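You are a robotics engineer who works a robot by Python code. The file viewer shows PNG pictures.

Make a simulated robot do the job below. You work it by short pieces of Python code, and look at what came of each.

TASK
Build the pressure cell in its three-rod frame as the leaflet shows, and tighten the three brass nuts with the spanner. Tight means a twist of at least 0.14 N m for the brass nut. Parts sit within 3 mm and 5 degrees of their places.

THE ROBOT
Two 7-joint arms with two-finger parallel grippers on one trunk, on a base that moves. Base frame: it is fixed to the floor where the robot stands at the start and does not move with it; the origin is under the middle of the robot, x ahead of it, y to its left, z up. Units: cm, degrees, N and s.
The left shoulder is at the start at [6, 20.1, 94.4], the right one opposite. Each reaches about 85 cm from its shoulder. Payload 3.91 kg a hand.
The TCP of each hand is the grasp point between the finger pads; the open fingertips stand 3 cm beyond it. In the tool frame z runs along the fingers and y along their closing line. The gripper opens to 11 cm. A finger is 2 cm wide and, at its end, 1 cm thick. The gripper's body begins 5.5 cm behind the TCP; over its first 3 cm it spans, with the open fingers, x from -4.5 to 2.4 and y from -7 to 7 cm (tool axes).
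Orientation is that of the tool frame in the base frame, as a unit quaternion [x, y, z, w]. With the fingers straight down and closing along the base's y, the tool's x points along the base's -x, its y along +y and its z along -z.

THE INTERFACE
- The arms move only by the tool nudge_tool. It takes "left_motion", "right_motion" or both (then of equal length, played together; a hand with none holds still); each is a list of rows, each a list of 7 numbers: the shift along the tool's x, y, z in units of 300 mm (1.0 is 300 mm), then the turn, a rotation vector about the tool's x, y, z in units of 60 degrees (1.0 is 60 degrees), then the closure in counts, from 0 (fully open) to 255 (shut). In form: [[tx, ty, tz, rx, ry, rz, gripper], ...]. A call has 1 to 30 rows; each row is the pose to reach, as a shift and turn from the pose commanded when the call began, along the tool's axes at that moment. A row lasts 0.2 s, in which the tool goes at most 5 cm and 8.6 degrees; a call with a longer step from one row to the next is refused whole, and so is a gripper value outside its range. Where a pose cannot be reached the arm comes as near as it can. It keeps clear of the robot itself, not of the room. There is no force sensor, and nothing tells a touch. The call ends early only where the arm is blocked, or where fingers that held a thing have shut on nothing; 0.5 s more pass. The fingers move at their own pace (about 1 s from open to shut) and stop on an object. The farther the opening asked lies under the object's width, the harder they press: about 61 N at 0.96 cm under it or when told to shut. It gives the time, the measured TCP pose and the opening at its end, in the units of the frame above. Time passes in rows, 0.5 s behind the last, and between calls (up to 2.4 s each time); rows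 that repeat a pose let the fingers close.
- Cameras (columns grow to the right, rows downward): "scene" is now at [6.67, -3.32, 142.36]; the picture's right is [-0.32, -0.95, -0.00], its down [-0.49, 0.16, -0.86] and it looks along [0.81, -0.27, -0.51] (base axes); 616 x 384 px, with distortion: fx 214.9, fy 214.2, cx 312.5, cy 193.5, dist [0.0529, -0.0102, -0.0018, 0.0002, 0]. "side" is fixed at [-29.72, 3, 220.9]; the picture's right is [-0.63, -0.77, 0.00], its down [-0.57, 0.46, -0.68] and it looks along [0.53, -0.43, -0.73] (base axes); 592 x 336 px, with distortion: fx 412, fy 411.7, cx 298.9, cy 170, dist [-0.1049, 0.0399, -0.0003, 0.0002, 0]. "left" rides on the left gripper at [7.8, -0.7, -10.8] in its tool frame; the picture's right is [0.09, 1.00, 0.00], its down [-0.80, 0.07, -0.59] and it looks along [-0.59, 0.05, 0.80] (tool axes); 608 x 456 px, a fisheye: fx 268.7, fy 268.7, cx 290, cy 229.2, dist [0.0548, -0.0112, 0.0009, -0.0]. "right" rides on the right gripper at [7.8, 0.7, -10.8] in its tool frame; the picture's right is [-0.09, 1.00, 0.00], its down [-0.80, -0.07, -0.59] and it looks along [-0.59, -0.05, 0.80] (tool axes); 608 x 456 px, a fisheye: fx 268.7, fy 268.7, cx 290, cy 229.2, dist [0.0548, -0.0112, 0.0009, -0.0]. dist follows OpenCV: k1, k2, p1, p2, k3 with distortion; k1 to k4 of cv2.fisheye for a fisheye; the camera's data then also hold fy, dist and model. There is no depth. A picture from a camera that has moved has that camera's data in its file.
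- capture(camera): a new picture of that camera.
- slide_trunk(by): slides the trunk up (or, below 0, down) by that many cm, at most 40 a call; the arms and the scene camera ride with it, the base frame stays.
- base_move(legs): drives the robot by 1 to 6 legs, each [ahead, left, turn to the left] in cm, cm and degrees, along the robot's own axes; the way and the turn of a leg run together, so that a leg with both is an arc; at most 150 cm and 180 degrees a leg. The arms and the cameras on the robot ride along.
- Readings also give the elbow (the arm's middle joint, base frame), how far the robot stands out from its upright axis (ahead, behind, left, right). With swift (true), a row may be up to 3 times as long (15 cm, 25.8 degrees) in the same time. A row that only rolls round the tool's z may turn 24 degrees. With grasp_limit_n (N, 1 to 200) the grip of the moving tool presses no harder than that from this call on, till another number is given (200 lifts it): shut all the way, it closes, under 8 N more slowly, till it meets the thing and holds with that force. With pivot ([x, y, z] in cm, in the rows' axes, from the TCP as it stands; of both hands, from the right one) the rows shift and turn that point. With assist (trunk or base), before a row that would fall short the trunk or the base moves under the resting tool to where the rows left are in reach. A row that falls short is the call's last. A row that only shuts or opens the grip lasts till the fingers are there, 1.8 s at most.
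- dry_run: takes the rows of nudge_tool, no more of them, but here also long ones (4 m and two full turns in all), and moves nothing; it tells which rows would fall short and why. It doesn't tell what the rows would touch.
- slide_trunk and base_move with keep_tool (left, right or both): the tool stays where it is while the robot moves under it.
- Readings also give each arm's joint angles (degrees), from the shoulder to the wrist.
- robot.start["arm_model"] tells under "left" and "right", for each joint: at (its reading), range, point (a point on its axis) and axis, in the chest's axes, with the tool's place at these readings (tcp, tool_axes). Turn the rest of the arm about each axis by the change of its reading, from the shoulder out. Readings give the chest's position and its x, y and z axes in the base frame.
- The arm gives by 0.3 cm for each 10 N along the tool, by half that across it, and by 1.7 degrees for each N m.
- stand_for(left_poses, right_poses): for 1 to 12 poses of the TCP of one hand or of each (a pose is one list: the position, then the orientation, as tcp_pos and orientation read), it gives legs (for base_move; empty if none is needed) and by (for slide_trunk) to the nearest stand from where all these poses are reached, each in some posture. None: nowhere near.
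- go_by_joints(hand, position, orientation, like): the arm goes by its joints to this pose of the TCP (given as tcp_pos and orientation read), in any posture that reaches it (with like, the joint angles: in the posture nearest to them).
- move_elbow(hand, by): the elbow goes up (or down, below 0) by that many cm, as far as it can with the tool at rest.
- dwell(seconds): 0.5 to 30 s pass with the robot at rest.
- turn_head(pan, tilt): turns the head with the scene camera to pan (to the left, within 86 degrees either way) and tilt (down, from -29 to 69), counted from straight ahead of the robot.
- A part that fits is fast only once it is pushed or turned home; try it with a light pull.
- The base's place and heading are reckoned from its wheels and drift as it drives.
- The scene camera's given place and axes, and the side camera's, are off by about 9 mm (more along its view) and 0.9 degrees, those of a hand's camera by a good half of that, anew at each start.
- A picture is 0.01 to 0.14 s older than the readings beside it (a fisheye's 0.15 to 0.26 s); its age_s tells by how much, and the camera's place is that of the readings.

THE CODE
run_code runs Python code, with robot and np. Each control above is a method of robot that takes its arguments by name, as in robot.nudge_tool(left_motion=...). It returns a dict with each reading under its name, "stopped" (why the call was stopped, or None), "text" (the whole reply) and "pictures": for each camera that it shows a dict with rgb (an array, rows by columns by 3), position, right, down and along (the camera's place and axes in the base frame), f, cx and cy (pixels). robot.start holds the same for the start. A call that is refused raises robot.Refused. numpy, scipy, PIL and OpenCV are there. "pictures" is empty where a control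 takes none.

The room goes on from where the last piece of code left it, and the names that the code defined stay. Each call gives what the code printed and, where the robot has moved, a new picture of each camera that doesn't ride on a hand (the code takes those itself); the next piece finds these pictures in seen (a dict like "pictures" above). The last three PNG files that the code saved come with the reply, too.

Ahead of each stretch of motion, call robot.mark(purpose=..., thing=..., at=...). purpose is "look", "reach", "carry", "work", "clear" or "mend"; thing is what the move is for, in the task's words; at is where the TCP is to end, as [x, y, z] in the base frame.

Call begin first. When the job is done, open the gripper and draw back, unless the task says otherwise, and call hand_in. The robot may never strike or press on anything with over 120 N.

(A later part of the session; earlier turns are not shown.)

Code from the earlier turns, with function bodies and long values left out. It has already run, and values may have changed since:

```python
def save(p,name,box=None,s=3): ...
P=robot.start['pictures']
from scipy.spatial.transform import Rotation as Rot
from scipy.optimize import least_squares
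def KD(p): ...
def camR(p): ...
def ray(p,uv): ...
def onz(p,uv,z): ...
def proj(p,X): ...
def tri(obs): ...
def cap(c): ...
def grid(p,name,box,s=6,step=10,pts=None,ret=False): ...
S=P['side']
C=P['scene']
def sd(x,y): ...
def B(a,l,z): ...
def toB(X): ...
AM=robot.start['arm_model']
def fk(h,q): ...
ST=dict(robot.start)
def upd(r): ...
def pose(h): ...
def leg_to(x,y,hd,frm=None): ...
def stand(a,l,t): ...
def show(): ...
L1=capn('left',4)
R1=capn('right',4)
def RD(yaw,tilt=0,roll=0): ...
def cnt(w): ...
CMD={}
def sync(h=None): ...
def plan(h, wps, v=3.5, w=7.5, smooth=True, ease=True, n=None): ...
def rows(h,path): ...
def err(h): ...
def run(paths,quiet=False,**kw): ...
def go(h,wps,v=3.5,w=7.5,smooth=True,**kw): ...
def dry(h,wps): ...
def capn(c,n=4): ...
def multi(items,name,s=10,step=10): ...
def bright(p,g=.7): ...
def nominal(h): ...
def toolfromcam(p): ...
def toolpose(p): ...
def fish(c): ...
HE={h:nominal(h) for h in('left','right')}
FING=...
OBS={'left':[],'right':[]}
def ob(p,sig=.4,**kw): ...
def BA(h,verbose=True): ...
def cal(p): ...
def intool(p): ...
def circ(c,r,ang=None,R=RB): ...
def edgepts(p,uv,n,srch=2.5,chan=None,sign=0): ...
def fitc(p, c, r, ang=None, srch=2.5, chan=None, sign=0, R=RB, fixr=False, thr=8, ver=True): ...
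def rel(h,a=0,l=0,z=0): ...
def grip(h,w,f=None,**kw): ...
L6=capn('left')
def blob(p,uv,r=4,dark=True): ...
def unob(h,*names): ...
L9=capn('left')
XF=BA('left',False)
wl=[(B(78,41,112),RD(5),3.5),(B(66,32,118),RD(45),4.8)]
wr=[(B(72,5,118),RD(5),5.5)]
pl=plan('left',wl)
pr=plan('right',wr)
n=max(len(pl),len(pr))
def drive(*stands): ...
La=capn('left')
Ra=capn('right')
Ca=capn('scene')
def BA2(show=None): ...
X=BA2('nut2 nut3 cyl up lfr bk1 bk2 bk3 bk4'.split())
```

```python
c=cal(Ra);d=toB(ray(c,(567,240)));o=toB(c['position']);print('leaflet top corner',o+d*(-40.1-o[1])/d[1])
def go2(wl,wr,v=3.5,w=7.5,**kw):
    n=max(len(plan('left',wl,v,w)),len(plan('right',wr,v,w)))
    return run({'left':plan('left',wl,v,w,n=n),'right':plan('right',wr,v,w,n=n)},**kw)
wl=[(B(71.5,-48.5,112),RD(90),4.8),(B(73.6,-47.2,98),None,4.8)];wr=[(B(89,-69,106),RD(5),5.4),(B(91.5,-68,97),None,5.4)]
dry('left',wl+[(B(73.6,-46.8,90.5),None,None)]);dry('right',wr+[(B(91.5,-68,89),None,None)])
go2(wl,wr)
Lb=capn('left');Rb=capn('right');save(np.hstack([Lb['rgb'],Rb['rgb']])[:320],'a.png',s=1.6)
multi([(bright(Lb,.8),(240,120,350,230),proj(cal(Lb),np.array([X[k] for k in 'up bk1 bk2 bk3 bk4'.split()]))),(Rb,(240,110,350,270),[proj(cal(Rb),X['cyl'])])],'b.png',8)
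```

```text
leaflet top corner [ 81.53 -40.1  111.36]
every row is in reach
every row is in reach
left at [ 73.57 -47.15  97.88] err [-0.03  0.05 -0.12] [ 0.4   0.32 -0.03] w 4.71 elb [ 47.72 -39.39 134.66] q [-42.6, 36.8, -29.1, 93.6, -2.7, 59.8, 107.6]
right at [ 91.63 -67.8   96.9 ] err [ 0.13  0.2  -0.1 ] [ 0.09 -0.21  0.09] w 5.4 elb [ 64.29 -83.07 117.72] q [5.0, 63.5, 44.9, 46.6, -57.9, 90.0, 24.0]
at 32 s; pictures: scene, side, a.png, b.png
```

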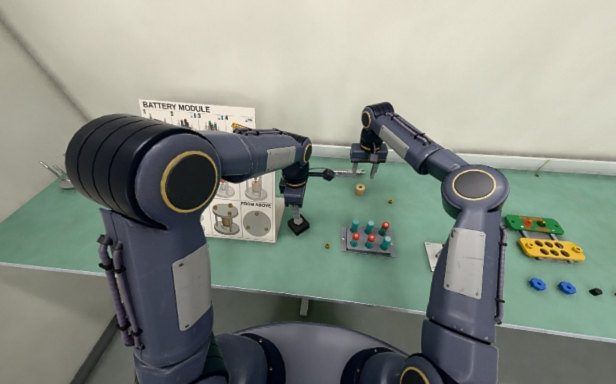

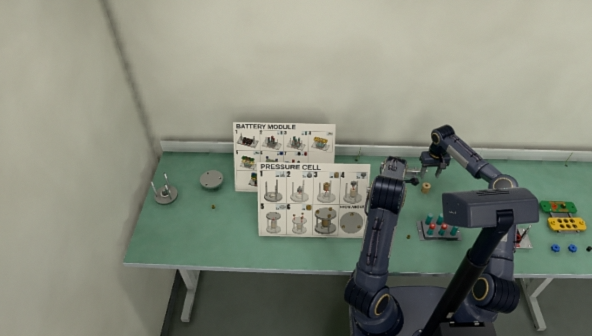

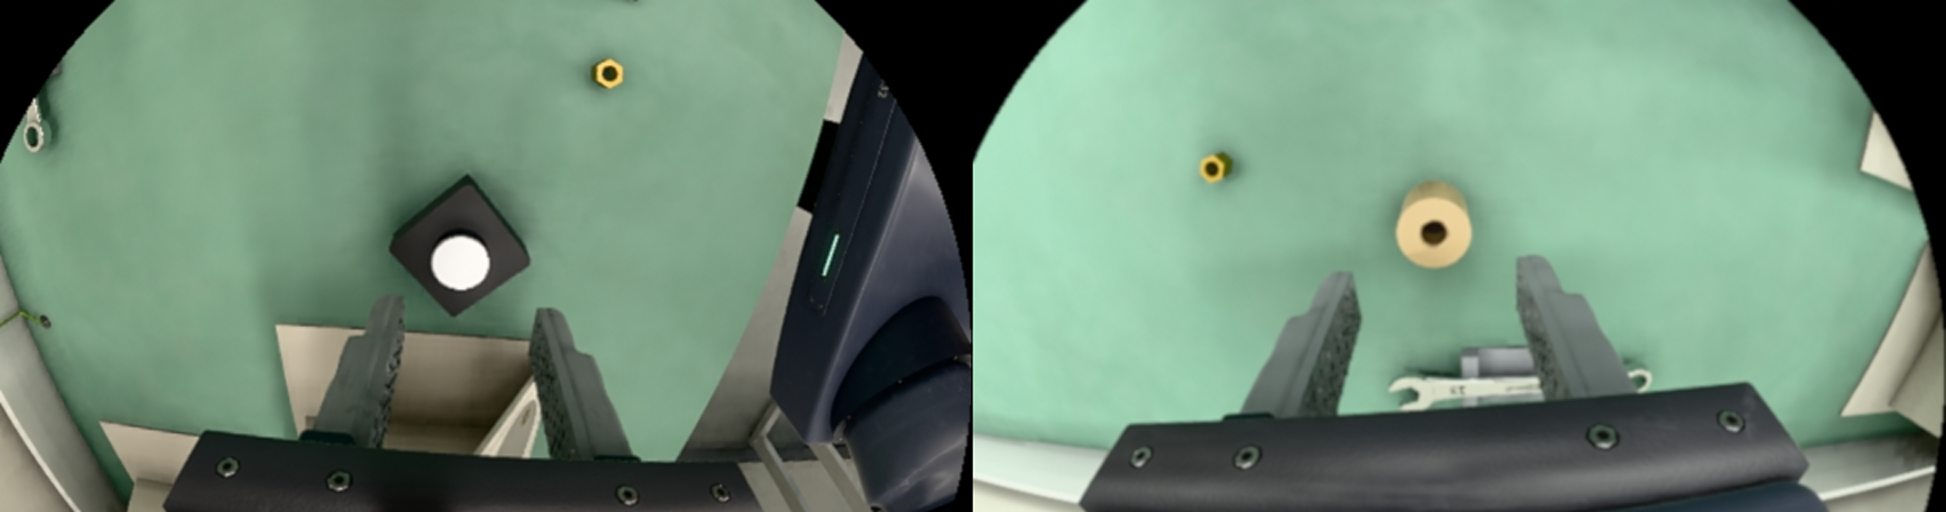

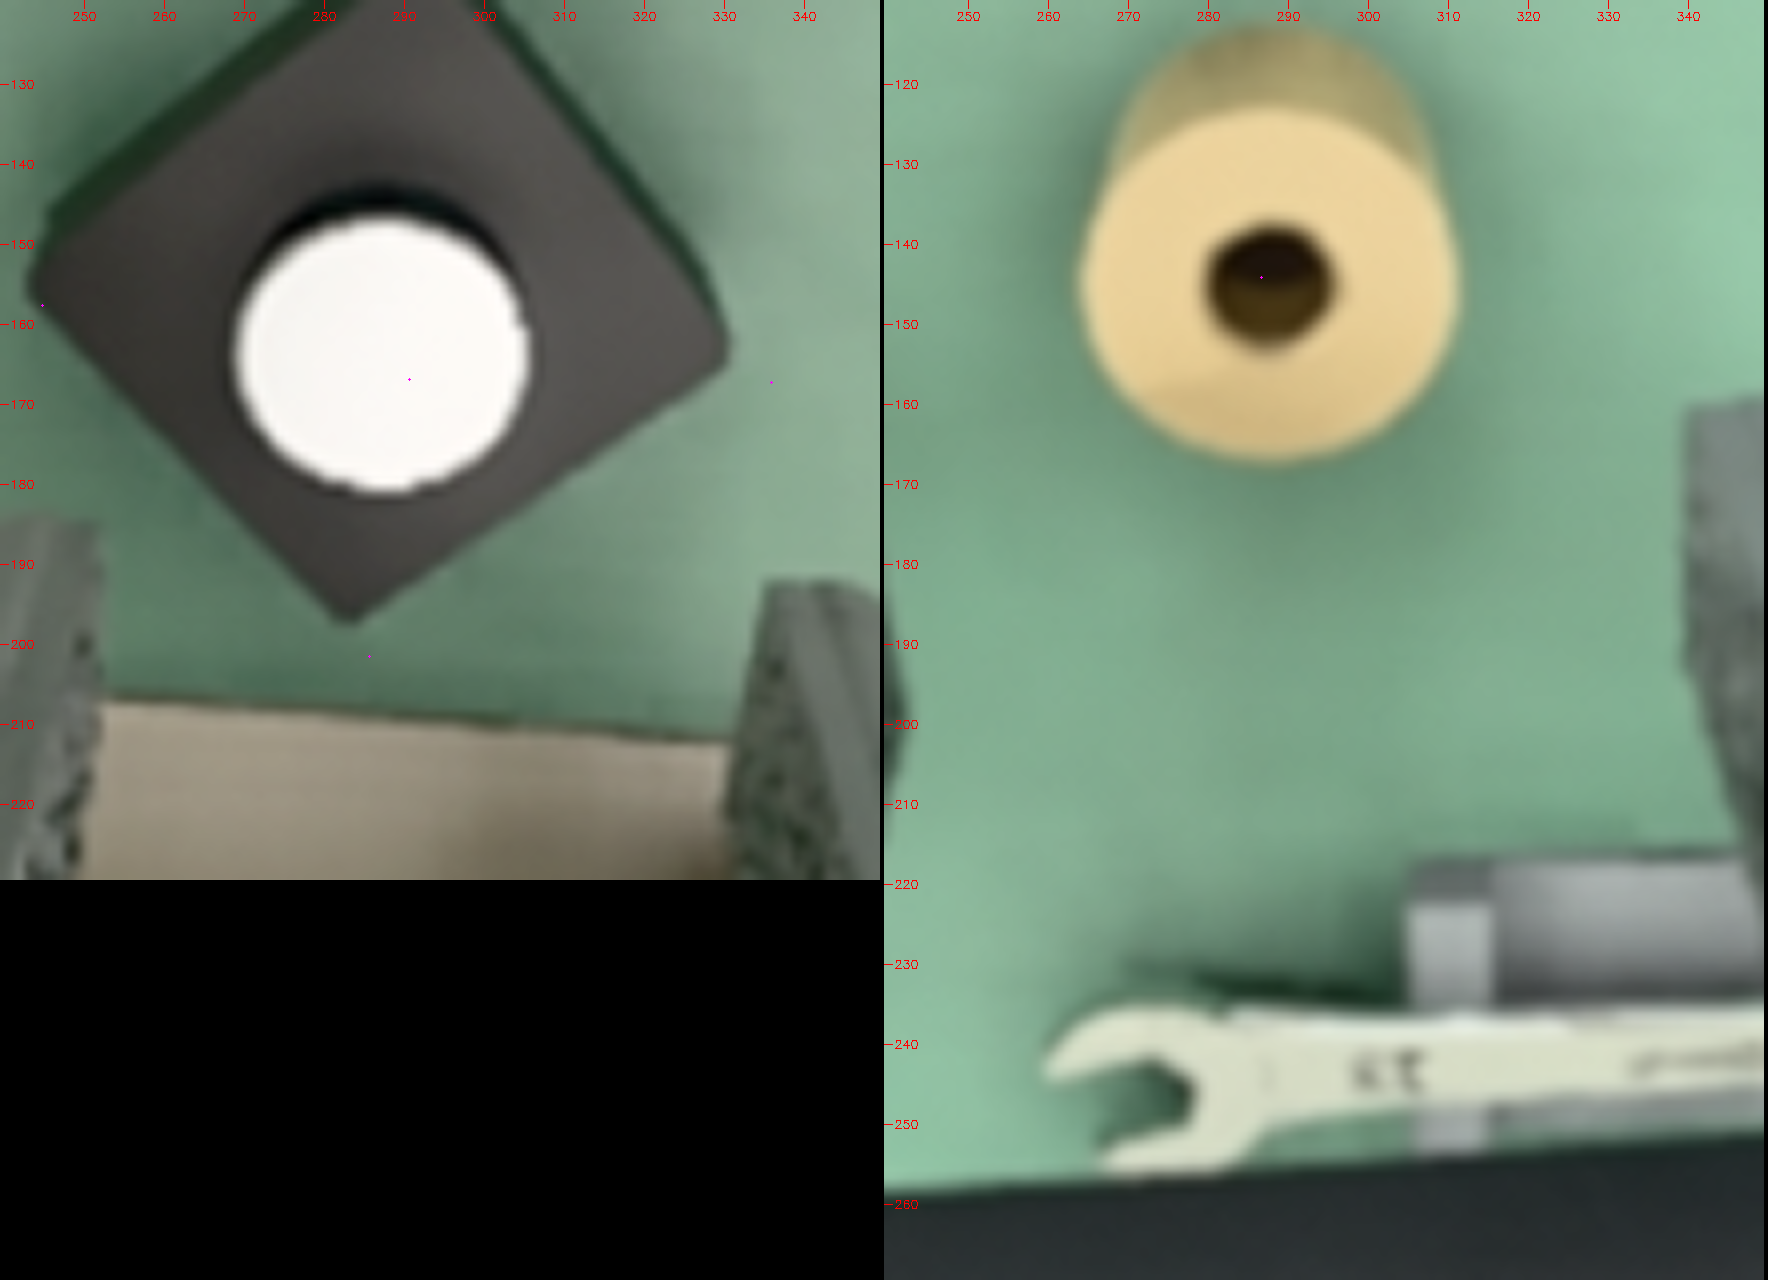

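```python
ob(Lb,up=(287.2,163.9),nut2=blob(Lb,(380.7,45.7),6),bk4=(242.3,156.3),bk3=(282.8,198),bk2=(331.3,165),lfb=(171.8,202),ring=(20.7,84))
ob(Rb,cyl=(287.8,145.3),nut3=blob(Rb,(149,105),5),ring=(416,237.5));ob(Ra,lfb=(464.3,173));ob(Rb,.8,lfb=(554.5,106));ob(La,ring=(136,208.3))
OBS['left']=[(o[0],o[1],o[2],1.0 if o[1]=='ring' else o[3]) for o in OBS['left']];OBS['right']=[(o[0],o[1],o[2],1.5 if o[1]=='ring' else o[3]) for o in OBS['right']]
X=BA2('nut2 nut3 cyl up lfr lfb ring bk1 bk2 bk3 bk4'.split())
for p in (La,Ra,Rb): fitc(cal(p),X['cyl'],1.7);fitc(cal(p),X['cyl'],.6)
for p in (La,Ra,Lb): fitc(cal(p),X['up'],1.5)
for h in HE: print(h,toB(toolpose(Lb if h=='left' else Rb)[0]))
```

```text
he [ 0.2  -0.25  0.03 -0.21  0.29 -0.24 -1.28  0.03  0.58  0.29 -0.5   0.38 -0.05 -0.    0.06] 
sd [0.04 0.03 0.07 0.09 0.1  0.09 0.05 0.04 0.06 0.14 0.17 0.1  0.01 0.04 0.01] cost 38.4 n 125
nut2 [ 67.23 -57.06  85.71] [0.06 0.06 0.16] [[0.1, -0.1], [0.1, 0.1], [-0.1, 0.3]]
nut3 [ 88.4  -79.62  85.7 ] [0.07 0.11 0.19] [[0.1, -0.2], [0.3, -0.1], [-0.1, 0.1]]
cyl [ 91.8  -68.07  88.09] [0.09 0.09 0.22] [[0.0, 0.0], [0.3, -0.2], [-0.2, 0.0]]
up [ 73.81 -46.65  88.18] [0.08 0.07 0.2 ] [[-0.0, -0.1], [0.0, 0.2], [-0.2, 0.1]]
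lfr [ 66.55 -39.78  84.67] [0.12 0.12 0.31] [[0.1, -0.2], [-0.0, 0.2]]
lfb [ 85.88 -40.09  84.76] [0.19 0.09 0.24] [[-0.2, 0.1], [-0.1, -0.1], [-0.3, -0.5]]
ring [101.88 -54.76  86.49] [0.27 0.18 0.3 ] [[-0.6, 0.4], [0.4, -0.8], [-0.5, -0.4]]
bk1 [ 73.68 -50.61  87.25] [0.1  0.07 0.24] [[-0.2, 0.2], [-0.0, -0.3]]
bk2 [ 69.93 -46.48  87.06] [0.07 0.07 0.18] [[-0.2, 0.6], [0.1, -0.1], [-0.1, -0.4]]
bk3 [ 73.9  -42.76  87.09] [0.09 0.08 0.21] [[0.0, -0.3], [-0.1, 0.2], [-0.1, 0.1]]
bk4 [ 77.62 -46.77  87.39] [0.1  0.06 0.23] [[0.3, 0.1], [0.1, -0.3], [0.2, 0.4]]
  circle [91.934, -68.164, 88.091] r 1.727 n 60 med 0.1 uv [100.54 132.6 ]
  circle [91.877, -68.141, 88.091] r 0.566 n 60 med 0.09 uv [100.76 132.44]
  circle [91.871, -68.114, 88.091] r 1.77 n 60 med 0.1 uv [327.56 212.37]
  circle [91.842, -68.117, 88.091] r 0.521 n 60 med 0.11 uv [327.55 212.23]
  circle [91.812, -67.968, 88.091] r 1.729 n 59 med 0.1 uv [287.72 145.76]
  circle [91.777, -67.968, 88.091] r 0.58 n 60 med 0.1 uv [287.71 145.32]
  circle [73.897, -46.689, 88.18] r 1.505 n 60 med 0.1 uv [257.05 138.32]
  circle [73.799, -46.561, 88.18] r 1.556 n 60 med 0.11 uv [457.99 115.39]
  circle [73.829, -46.675, 88.18] r 1.479 n 60 med 0.1 uv [287.39 164.33]
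left [ 73.6  -47.16  97.97]
right [ 91.68 -67.83  96.98]
at 32 s; pictures: none, as the robot has not moved
```

```python
go2([(B(73.83,-46.7,93),None,None),(B(73.83,-46.7,90.5),None,None)],[(B(91.68,-68.15,92),None,None),(B(91.68,-68.15,89.1),None,None)],v=2)
Lc=capn('left');Rc=capn('right')
for p,k,r_ in ((Lc,'up',1.5),(Rc,'cyl',1.72)):
    c_,rr,e=fitc(cal(p),X[k],r_,srch=5);t,R=toolpose(p);print('in tool',(c_-t)@R)
multi([(bright(Lc,.8),(225,130,360,270)),(Rc,(225,130,360,270))],'b.png',6)
```

```text
left at [ 73.79 -46.53  90.58] err [-0.04  0.17  0.08] [ 0.35  0.22 -0.13] w 4.71 elb [ 51.06 -40.48 132.14] q [-38.1, 43.8, -27.7, 97.8, -0.9, 47.9, 105.4]
right at [ 91.76 -68.19  89.26] err [ 0.08 -0.04  0.16] [ 0.09 -0.21  0.09] w 5.4 elb [ 65.17 -83.85 114.19] q [8.9, 68.6, 43.6, 51.6, -60.7, 81.6, 26.1]
  circle [73.701, -46.436, 88.18] r 1.541 n 58 med 0.21 uv [293.11 209.19]
in tool [-0.13  0.05  2.42]
  circle [91.987, -68.184, 88.091] r 1.782 n 59 med 0.13 uv [290.4  199.96]
in tool [-0.22  0.06  1.21]
at 34 s; pictures: scene, side, b.png
```

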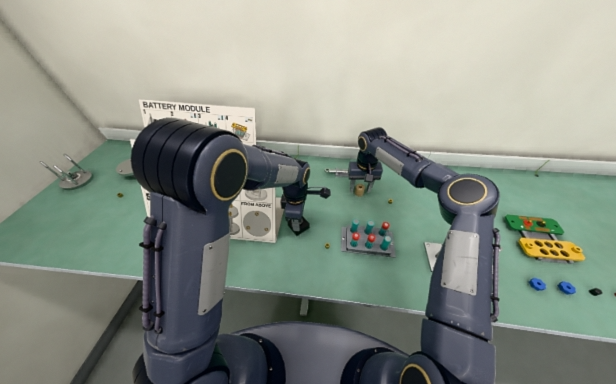

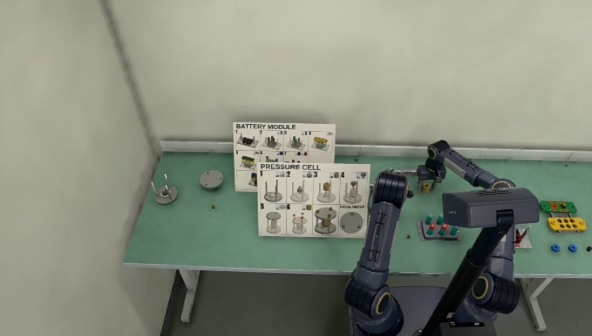

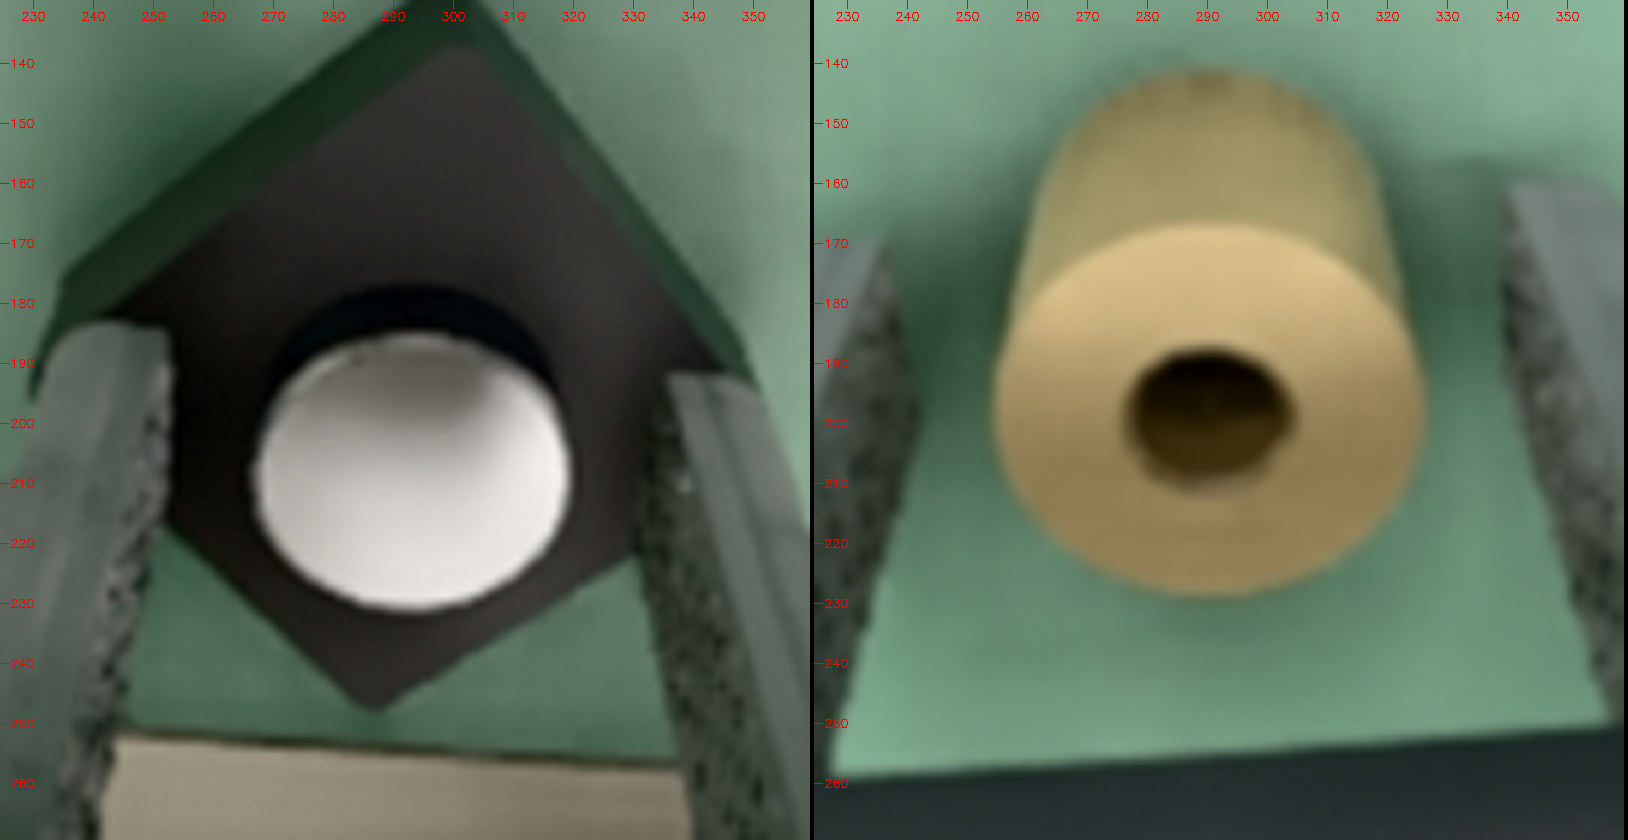

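```python
ob(Lc,up=(293.11,209.19),bk3=(286.7,248.7),bk1=(301,135.5));ob(Rc,cyl=(290.4,199.96))
X=BA2('cyl up bk1 bk3'.split())
for dz in (0,.3):
  print(dz)
  for p in (Lb,Lc): c_=fitc(cal(p),X['up']+[0,0,dz],1.5,srch=4)[0];t,R=toolpose(p);print((c_-t)@R)
  for p in (Rb,Rc): c_=fitc(cal(p),X['cyl']+[0,0,dz],1.7,srch=4)[0];t,R=toolpose(p);print((c_-t)@R)
for p in (Rb,Rc): c_=fitc(cal(p),np.r_[X['cyl'][:2],84.75],1.7,ang=range(110,260,4),srch=4,chan=[1,-1,0],sign=-1)[0];t,R=toolpose(p);print((c_-t)@R)
```

```text
he [ 0.22 -0.24  0.01 -0.16  0.26 -0.25 -1.25  0.03  0.57  0.26 -0.59  0.38 -0.05 -0.    0.07] 
sd [0.04 0.03 0.06 0.09 0.09 0.09 0.04 0.04 0.06 0.12 0.15 0.1  0.01 0.04 0.01] cost 45.3 n 133
cyl [ 91.78 -68.1   88.29] [0.08 0.08 0.2 ] [[-0.2, 0.0], [0.1, -0.0], [-0.2, 0.2], [0.2, -0.1]]
up [ 73.79 -46.73  88.49] [0.06 0.06 0.15] [[-0.1, -0.1], [0.1, 0.3], [-0.0, -0.2], [-0.0, 0.1]]
bk1 [ 73.72 -50.64  87.34] [0.05 0.05 0.17] [[-0.2, 0.3], [0.1, 0.1], [-0.3, -0.2]]
bk3 [ 73.85 -42.9   87.46] [0.07 0.07 0.15] [[-0.1, -0.4], [0.2, 0.4], [-0.2, -0.2], [0.1, 0.1]]
0
  circle [73.847, -46.803, 88.486] r 1.458 n 60 med 0.11 uv [287.38 164.34]
[-0.3  -0.31  9.48]
  circle [73.723, -46.629, 88.486] r 1.509 n 58 med 0.22 uv [293.1 209.2]
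[0.06 0.02 2.11]
  circle [91.746, -67.96, 88.29] r 1.713 n 59 med 0.11 uv [287.71 145.76]
[-0.02 -0.14  8.69]
  circle [91.866, -68.184, 88.29] r 1.755 n 59 med 0.11 uv [290.38 199.95]
[-0.1   0.07  1.01]
0.3
  circle [73.858, -46.93, 88.786] r 1.437 n 60 med 0.11 uv [287.38 164.33]
[-0.17 -0.32  9.18]
  circle [73.747, -46.817, 88.786] r 1.473 n 58 med 0.21 uv [293.1 209.2]
[0.25 0.   1.81]
  circle [91.638, -67.955, 88.59] r 1.686 n 59 med 0.11 uv [287.73 145.76]
[ 0.08 -0.12  8.39]
  circle [91.686, -68.183, 88.59] r 1.708 n 59 med 0.11 uv [290.38 199.97]
[0.08 0.09 0.71]
  circle [91.751, -67.977, 84.75] r 1.702 n 38 med 0.1 uv [287.94 131.95]
[-0.01 -0.16 12.23]
  circle [91.817, -68.188, 84.75] r 1.738 n 38 med 0.13 uv [290.43 168.81]
[-0.04  0.07  4.55]
at 34 s; pictures: none, as the robot has not moved
```

```python
run({h:[(CMD[h][0],CMD[h][1],0)] for h in CMD},grasp_limit_n=25)
Ld=capn('left');Rd=capn('right')
robot.mark(purpose='carry',thing='cylinder and upper piston of the pressure cell',at=B(85.6,43.8,92).tolist())
go2([(rel('left',z=4),None,None)],[(rel('right',z=4),None,None)],v=1.2)
Le=capn('left');Re=capn('right')
multi([(bright(Ld,.8),(235,120,350,260)),(bright(Le,.8),(235,120,350,260)),(Re,(235,120,350,260))],'b.png',5)
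```

```text
left at [ 73.65 -46.62  90.62] err [-0.18  0.08  0.12] [-0.01  0.26 -0.13] w 2.87 elb [ 51.11 -40.37 132.55] q [-38.0, 43.6, -27.7, 98.0, -0.9, 47.7, 105.3]
right at [ 91.77 -68.15  89.3 ] err [ 0.09 -0.    0.2 ] [ 0.17  0.2  -0.05] w 3.28 elb [ 65.21 -84.2  114.31] q [8.7, 68.7, 43.6, 51.1, -60.4, 82.0, 25.8]
left at [ 73.8  -46.62  94.49] err [-0.03  0.08 -0.01] [-0.01  0.26 -0.13] w 2.9 elb [ 49.52 -39.82 133.48] q [-40.3, 39.7, -28.7, 96.1, -1.8, 53.8, 106.1]
right at [ 91.81 -68.21  93.2 ] err [ 0.13 -0.06  0.1 ] [ 0.17  0.2  -0.05] w 3.28 elb [ 64.53 -83.5  116.12] q [6.8, 65.9, 43.9, 48.8, -58.5, 85.9, 24.6]
at 37 s; pictures: scene, side, b.png
```

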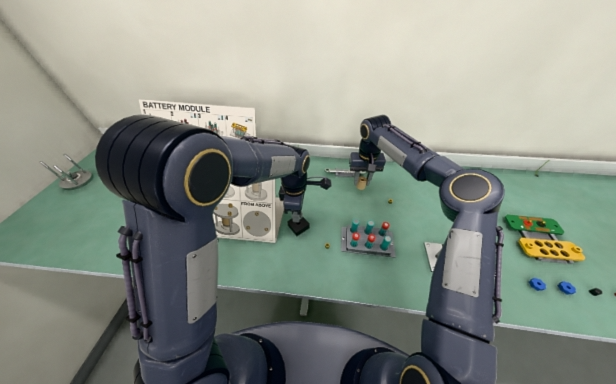

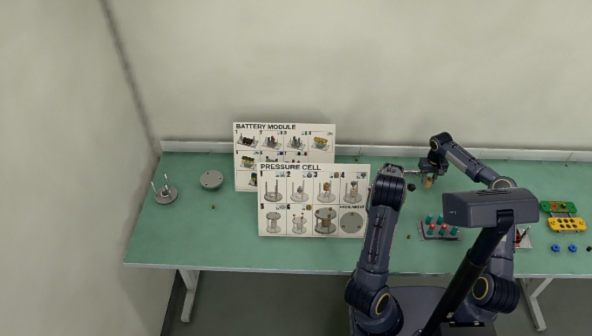

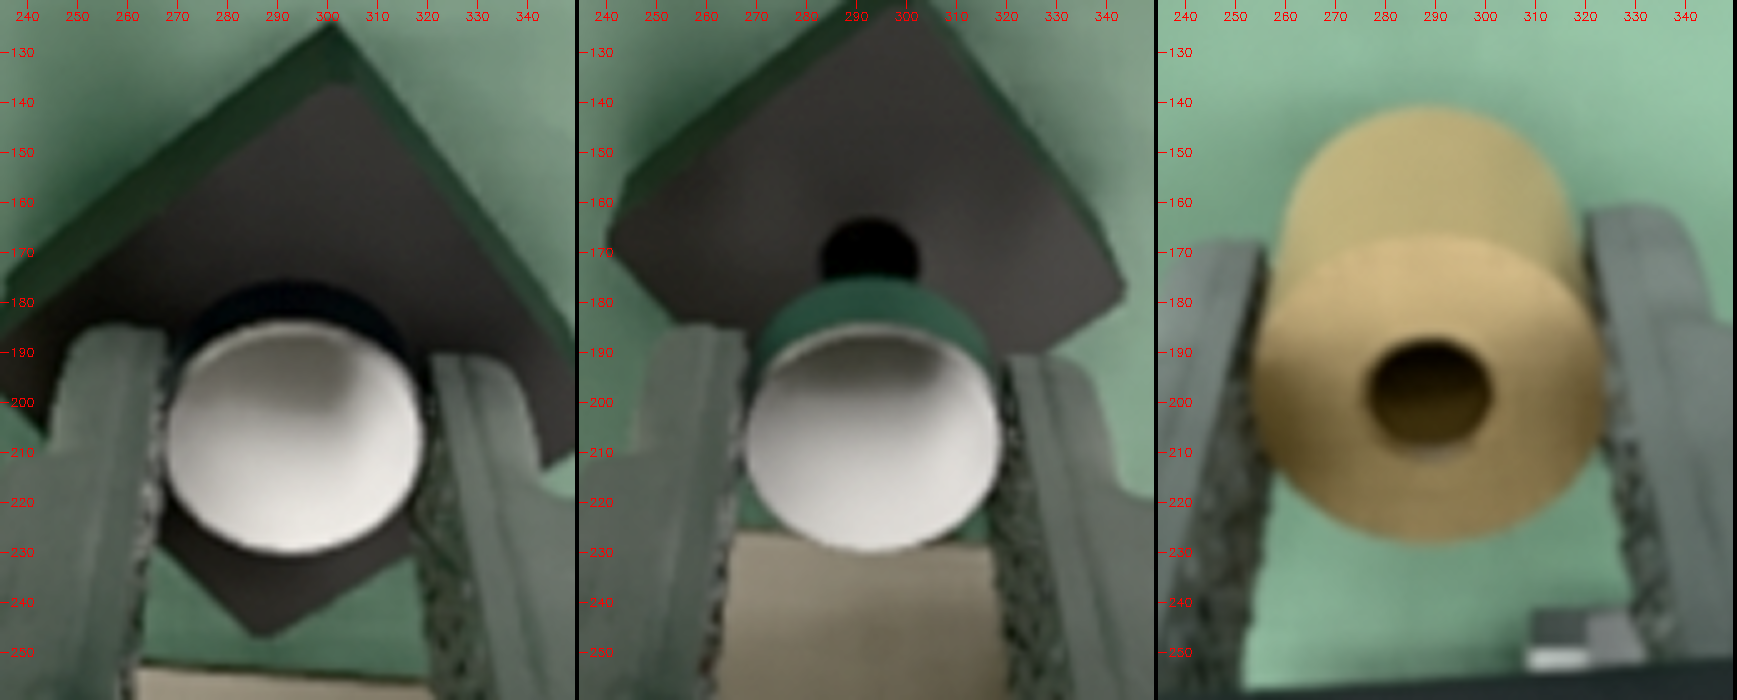

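```python
go2([(B(68,-49,102),RD(88),None),(B(61,-47,106),RD(50),None),(B(59.5,-43.5,107),RD(-28),None)],[(B(86,-69,104),RD(5),None),(B(66,-71,112),RD(-25),None)])
drive((27.5,5,3),(28.5,22.5,20))
Lf=capn('left');Rf=capn('right');save(np.hstack([Lf['rgb'],Rf['rgb']])[:320],'a.png',s=1.6)
```

```text
left at [ 59.47 -43.41 107.03] err [-0.03  0.09  0.03] [0.07 0.35 0.14] w 2.9 elb [ 34.72 -26.7  136.6 ] q [-45.6, 5.7, -16.0, 112.5, -16.5, 73.1, 6.8]
right at [ 66.19 -71.04 112.13] err [ 0.19 -0.04  0.13] [-0.15  0.21  0.28] w 3.28 elb [ 41.55 -90.12 134.07] q [23.3, 14.0, 55.6, 96.7, -28.3, 87.6, 63.1]
STOPPED stopped in leg 2: the robot was blocked (the scanner: something stands in the base's way); the commanded pose is now the measured one
base [28.56 14.03] 12.2 chest z 104.34 t 49.5
left tcp [ 57.87  33.02 107.01] w 2.9 x [-0.959, 0.283, 0.006] z [-0.006, 0.001, -1.0] elb [ 30.34  44.67 136.78] q [-45.7, 5.6, -16.0, 112.5, -16.6, 73.1, 6.9]
right tcp [ 69.67   7.2  112.14] w 3.27 x [-0.972, 0.235, -0.002] z [0.002, 0.0, -1.0] elb [ 49.17 -16.64 134.09] q [23.6, 13.6, 55.6, 97.0, -28.2, 87.1, 62.9]
at 50 s; pictures: scene, side, a.png
```

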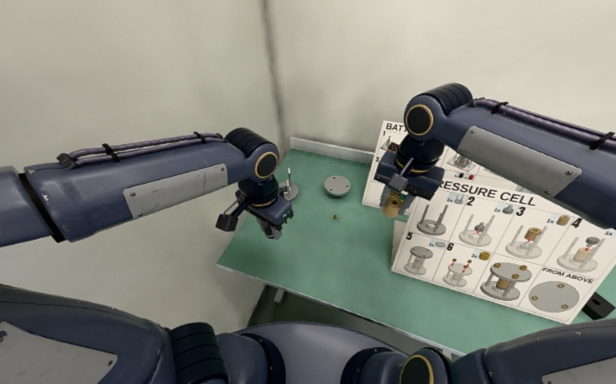

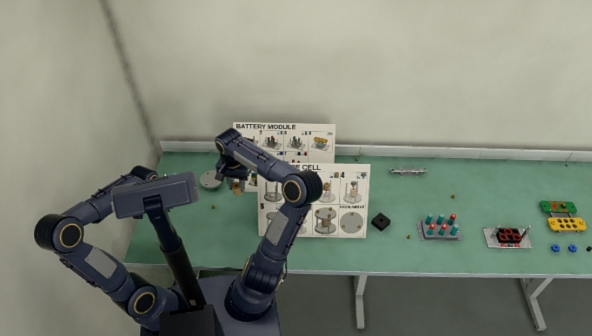

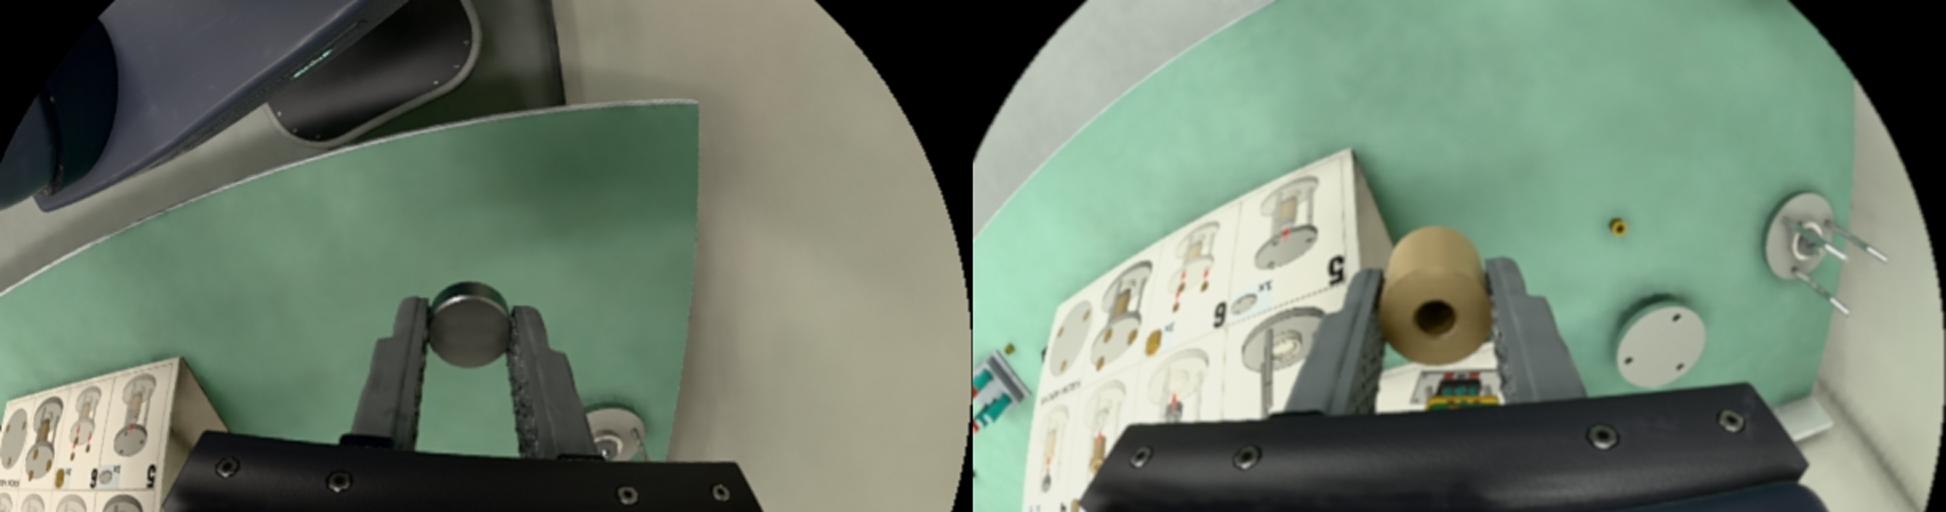

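```python
c=cal(Lf)
print('edge',[toB(onz(c,np.array(u)/1.6-.2,84.8)) for u in [(10,290),(150,218),(400,135),(697,103)]])
print('leaf',toB(onz(c,np.array((180,357))/1.6-.2,84.8)),toB(onz(cal(Rf),np.array((1352-973,149))/1.6-.2,84.8)))
print('nut1',toB(onz(cal(Rf),blob(Rf,(404,142),3),85.86)),toB(XF['nut1']))
for z in (80,85): print('chest',z,[toB(onz(c,np.array(u)/1.6,z)) for u in [(46,212),(150,168),(260,105),(380,15)]])
print('base',[toB(onz(c,np.array(u)/1.6,20)) for u in [(280,130),(330,150),(460,85),(482,40)]])
print('skirting',[toB(onz(c,np.array(u)/1.6,0)) for u in [(553,100),(540,10)]])
print(ST['stands out'])
q=Rot.from_matrix(RD(-13)).as_quat().tolist()
print(robot.stand_for(right_poses=[B(85.6,43.8,z).tolist()+q for z in (91.5,101)],left_poses=[B(85.6,43.8,z).tolist()+q for z in (93,102)])['text'])
save(seen['side'],'a.png',(100,220,320,336),6)
```

```text
edge [array([ 51.5 , -21.81,  84.8 ]), array([51.85,  5.45, 84.8 ]), array([52.02, 29.27, 84.8 ]), array([52.51, 52.02, 84.8 ])]
leaf [66.29  0.46 84.8 ] [66.14  0.86 84.8 ]
nut1 [79.91 21.4  85.86] [80.07 22.13 85.86]
chest 80 [array([ 45.79, -13.97,  80.  ]), array([47.5 ,  3.82, 80.  ]), array([46.29, 17.38, 80.  ]), array([42.13, 29.28, 80.  ])]
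chest 85 [array([46.34, -7.59, 85.  ]), array([47.82,  7.85, 85.  ]), array([46.77, 19.62, 85.  ]), array([43.15, 29.95, 85.  ])]
base [array([47.62, -6.69, 20.  ]), array([55.49,  3.28, 20.  ]), array([48.4 , 34.13, 20.  ]), array([39.76, 40.4 , 20.  ])]
skirting [array([55.69, 56.79,  0.  ]), array([32.05, 57.12,  0.  ])]
[43.7, 28.7, 36.7, 42.3]
legs: [[15.0, 7.5, 0.0]]
by: 10.0
at 50 s; pictures: scene, side, a.png
```

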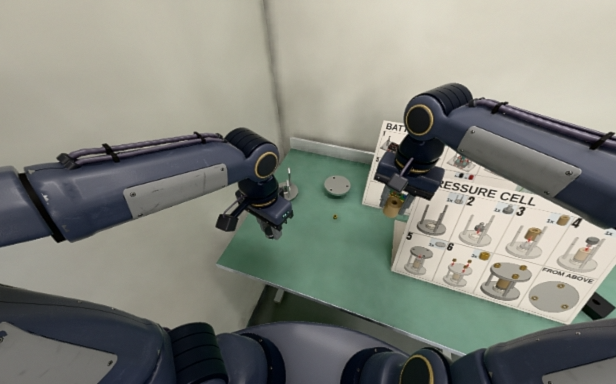

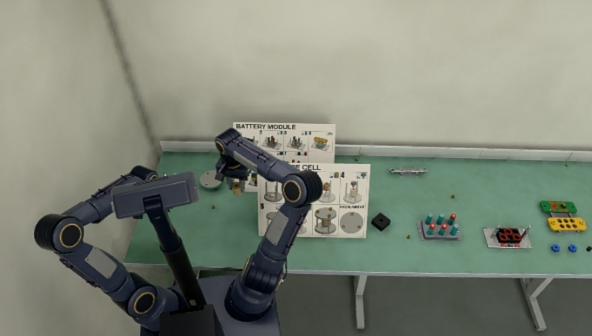

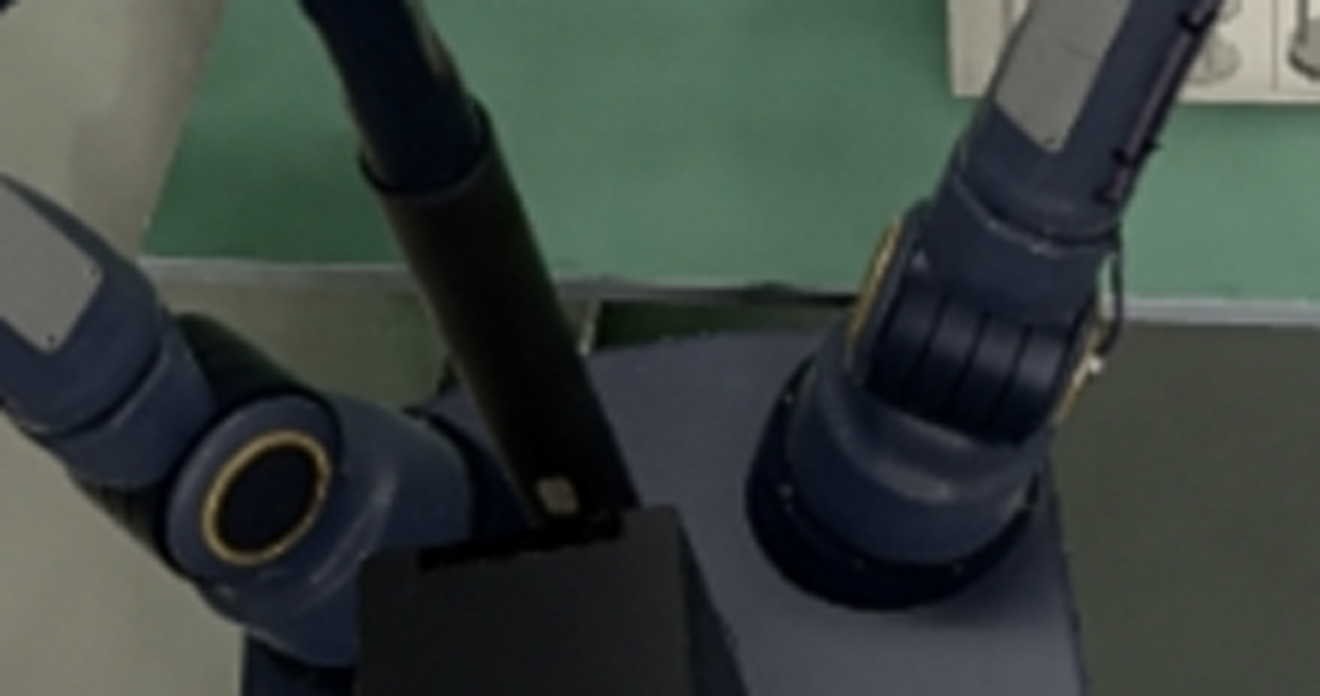

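```python
def tri2(obs):
    A=np.zeros((2,2));b=np.zeros(2)
    for p,uv,off in obs:
        d=toB(ray(p,uv))[:2];d/=np.linalg.norm(d);M=np.eye(2)-np.outer(d,d);A+=M;b+=M@(toB(p['position'])[:2]+off)
    return np.linalg.solve(A,b)
multi([(L6,(350,220,410,300)),(Rf,(500,220,590,310)),(L1,(360,240,420,300))],'a.png',6)
print(tri2([(cal(L6),(380,270),0),(cal(Rf),(550,262),np.array([.2,.75]))]))
print(tri2([(cal(L6),(380,270),0),(cal(Rf),(550,262),np.array([.2,.75])),(S,(150,131),0),(C,(294,160),0)]))
```

```text
[115.65  57.62]
[115.71  57.84]
at 50 s; pictures: a.png
```

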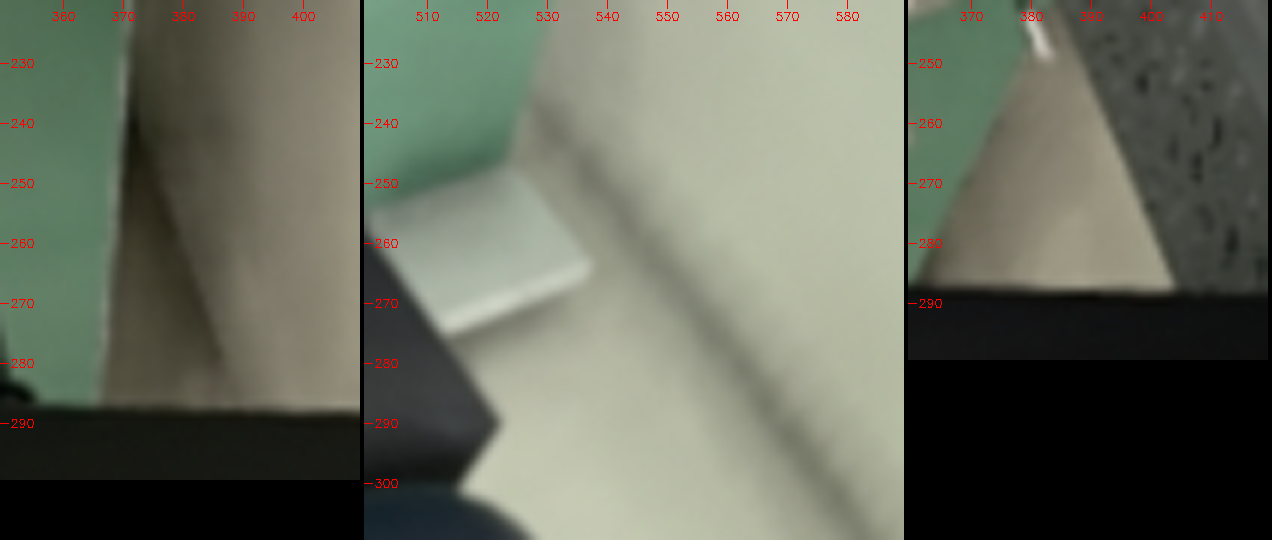

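```python
r=upd(robot.move_elbow(hand='left',by=2));sync();show();print(ST['stands out'])
```

```text
base [28.55 14.04] 12.2 chest z 104.34 t 50.7
left tcp [ 57.88  32.98 107.03] w 2.9 x [-0.959, 0.283, 0.004] z [-0.004, 0.001, -1.0] elb [ 29.83  42.76 137.41] q [-73.0, 7.5, -45.9, 112.5, -13.1, 72.1, 3.0]
right tcp [ 69.66   7.19 112.15] w 3.27 x [-0.972, 0.235, -0.002] z [0.002, 0.0, -1.0] elb [ 49.17 -16.64 134.09] q [23.6, 13.6, 55.6, 97.0, -28.2, 87.1, 62.9]
[43.7, 28.7, 34.6, 42.3]
at 51 s; pictures: scene, side
```

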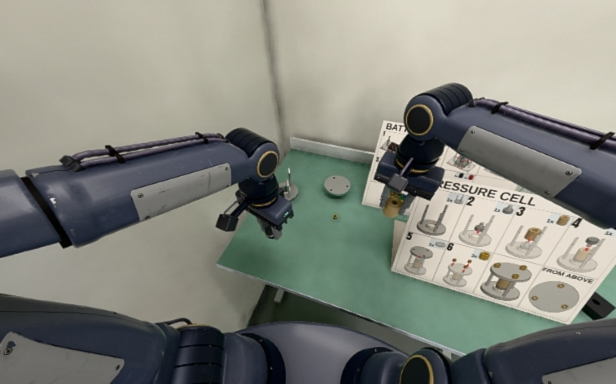

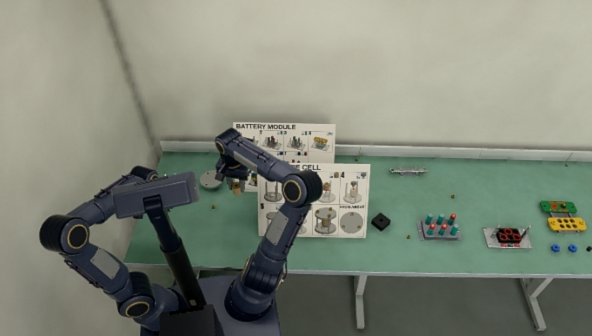

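```python
def chest(st=None,z=None):
    x,y,hd=ST['robot x, y, heading'] if st is None else stand(*st)
    return np.array([x,y,z or ST['chest position'][2]]),Rot.from_euler('z',hd,degrees=True).as_matrix()
def ik(h,p,R,q0,st=None,z=None,elb=None):
    cp,cR=chest(st,z);rg=np.array(AM[h]['range'])
    def f(q):
        t,Q,pts=fk(h,q);r=[cp+cR@t-p,np.degrees(Rot.from_matrix(cR@Q@R.T).as_rotvec())*.5,(q-q0)*.002]
        if elb is not None: r.append([(toB(cp+cR@pts[3])[1]-elb)*.2])
        return np.concatenate(r)
    s=least_squares(f,np.clip(q0,rg[:,0]+.1,rg[:,1]-.1),bounds=(rg[:,0],rg[:,1]));pts=fk(h,s.x)[2]
    return s.x,np.abs(s.fun[:6]).max().round(2),toB(cp+cR@pts[3])
q0=np.array(ST['left_joint angles'])
for e in (42,39,36): print(ik('left',*CMD['left'],q0,elb=e))
for a,l,z in ((60,39,105),(63,39,103),(65,40,103)):
    print(a,ik('left',B(a,l,z),RD(-13),q0,(27.3,20.5,18),110),ik('left',B(a,l,z),RD(-13),q0,(27.3,20.5,18),110,44))
for z in (101,92): print(ik('right',B(85.5,43.1,z),RD(-13),np.array(ST['right_joint angles']),(27.3,20.5,18),110))
```

```text
(array([-76.24,   8.63, -50.79, 112.22, -12.02,  71.74,   1.38]), np.float64(0.0), array([ 29.8 ,  42.01, 137.43]))
(array([-90.26,  13.19, -68.57, 112.22,  -6.77,  70.81,  -4.54]), np.float64(0.0), array([ 29.18,  39.02, 137.91]))
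(array([-95.78,  18.13, -77.81, 112.23,  -1.53,  70.4 , -10.43]), np.float64(0.0), array([ 28.78,  36.02, 138.11]))
60 (array([-60.28,  26.34, -38.86, 111.17,  -2.68,  55.99,  -6.06]), np.float64(0.0), array([ 34.32,  42.12, 142.94])) (array([-54.16,  24.5 , -30.86, 111.17,  -7.09,  56.29,  -1.91]), np.float64(0.0), array([ 34.52,  43.99, 142.81]))
63 (array([-54.68,  32.35, -35.71, 106.84,  -0.42,  53.82,  -8.58]), np.float64(0.0), array([ 37.88,  40.94, 141.9 ])) (array([-45.91,  29.76, -23.88, 106.84,  -8.24,  54.25,  -1.63]), np.float64(0.0), array([ 38.17,  43.99, 141.72]))
65 (array([-51.45,  34.48, -34.94, 102.76,   0.17,  55.13, -10.8 ]), np.float64(0.0), array([ 39.41,  40.98, 141.33])) (array([-43.29,  31.97, -23.59, 102.76,  -7.67,  55.49,  -4.07]), np.float64(0.0), array([ 39.59,  43.99, 141.16]))
(array([-15.76,  73.94,  34.11,  33.91, -49.86,  89.32,  67.33]), np.float64(0.0), array([ 67.31,  17.75, 121.87]))
(array([-12.16,  79.29,  32.17,  39.59, -51.38,  79.17,  69.68]), np.float64(0.0), array([ 68.66,  17.49, 118.36]))
at 51 s; pictures: none, as the robot has not moved
```

```python
go('left',[(B(63.9,28.5,99.5),RD(-19),None)])
print(ST['stands out'])
if ST['stands out'][2]<31:
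    upd(robot.slide_trunk(by=6));drive((27,20.5,18))
    Rf=capn('right');save(Rf,'a.png',s=2)
```

```text
left at [63.91 28.52 99.46] err [ 0.01  0.02 -0.04] [0.09 0.13 0.2 ] w 2.9 elb [ 38.3   33.94 137.08] q [-61.6, 28.3, -39.6, 109.1, -0.9, 56.9, -6.7]
[43.7, 28.7, 29.5, 42.3]
base [26.97 20.54] 18.2 chest z 110.29 t 54.8
left tcp [ 60.69  38.4  105.57] w 2.9 x [-0.974, 0.226, 0.002] z [-0.001, 0.004, -1.0] elb [ 34.75  40.96 143.27] q [-62.5, 28.5, -40.7, 109.2, -0.3, 57.0, -7.3]
right tcp [ 68.51  17.86 117.98] w 3.27 x [-0.991, 0.136, -0.006] z [0.006, -0.0, -1.0] elb [ 50.41  -7.71 139.9 ] q [23.4, 13.6, 55.5, 97.0, -28.2, 87.1, 62.9]
at 55 s; pictures: scene, side, a.png
```

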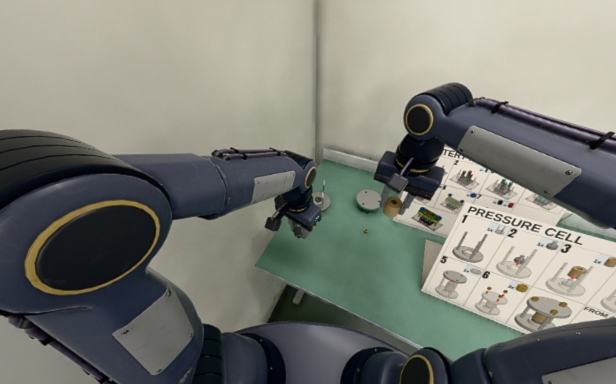

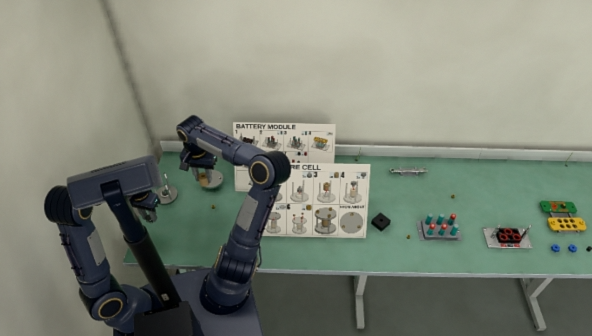

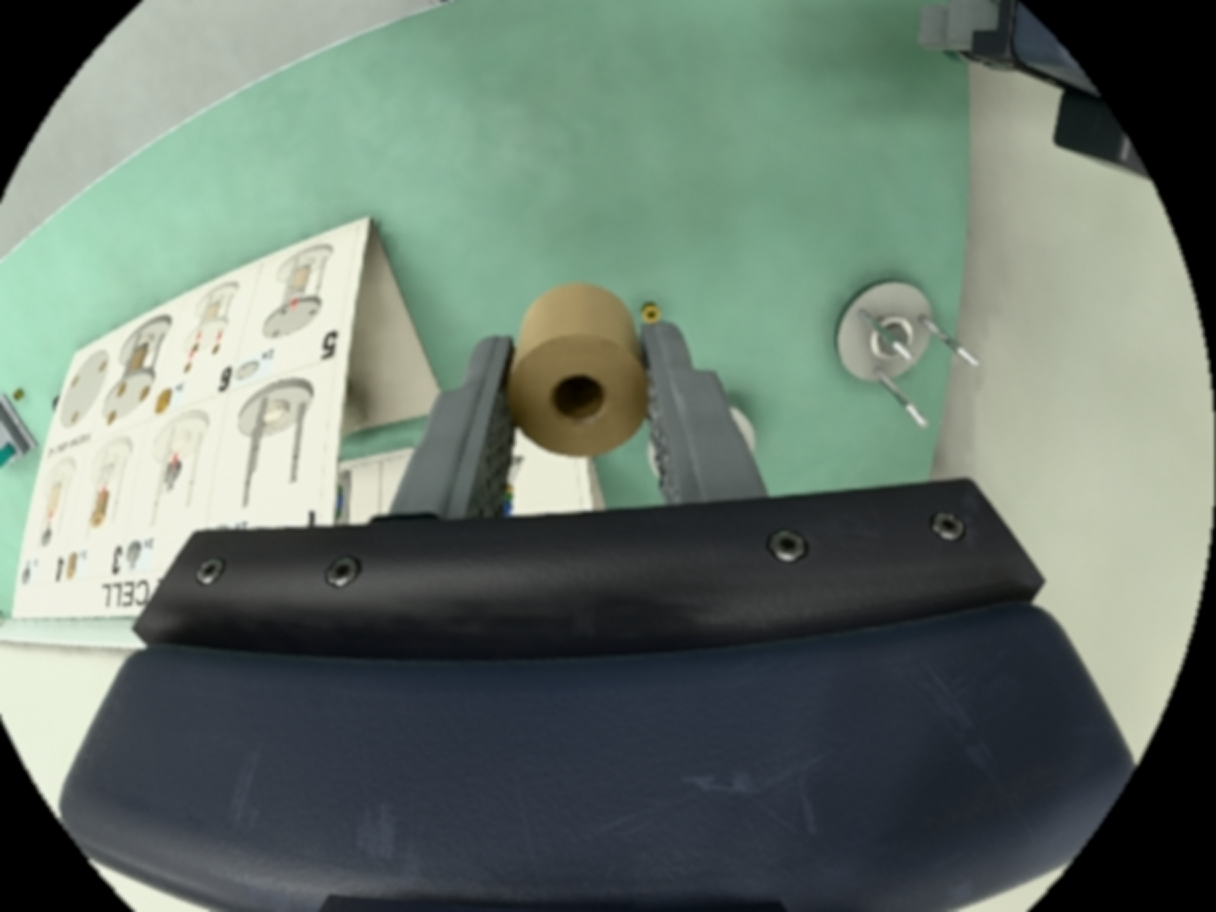

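```python
c=cal(Rf);b0=onz(c,(443,166),85.85);b1,_,_=fitc(c,b0,5.04,chan=[1,-1,0],sign=-1,srch=4,thr=4)
print(toB(onz(c,(487,180.5),95.3)),toB(onz(c,(462,211.5),95.3)),toB(onz(c,blob(Rf,(325,156.5),3),85.86)))
fb=toB(b1)
wr=[(B(80,29,110),RD(-13),None),(B(fb[0],fb[1],102),None,None)]
dry('right',wr+[(B(fb[0],fb[1],91.5),None,None)])
go('right',wr,v=3)
Rg=capn('right');c=cal(Rg)
fitc(c,b1,5.04,chan=[1,-1,0],sign=-1,srch=5,thr=4)
multi([(Rg,(200,60,380,240))],'a.png',6)
```

```text
circle [85.785, 42.957, 85.85] r 5.128 n 59 med 0.24 uv [442.72 166.33]
[84.24 46.34 95.3 ] [89.49 42.29 95.3 ] [80.07 21.29 85.86]
every row is in reach
right at [ 85.78  42.97 101.99] err [-0.    0.02 -0.01] [-0.31  0.28  0.2 ] w 3.27 elb [ 67.21  17.72 122.32] q [-15.1, 73.6, 36.1, 33.0, -51.6, 91.1, 66.8]
  circle [85.498, 42.688, 85.85] r 5.126 n 48 med 0.21 uv [287.02 119.62]
at 58 s; pictures: scene, side, a.png
```

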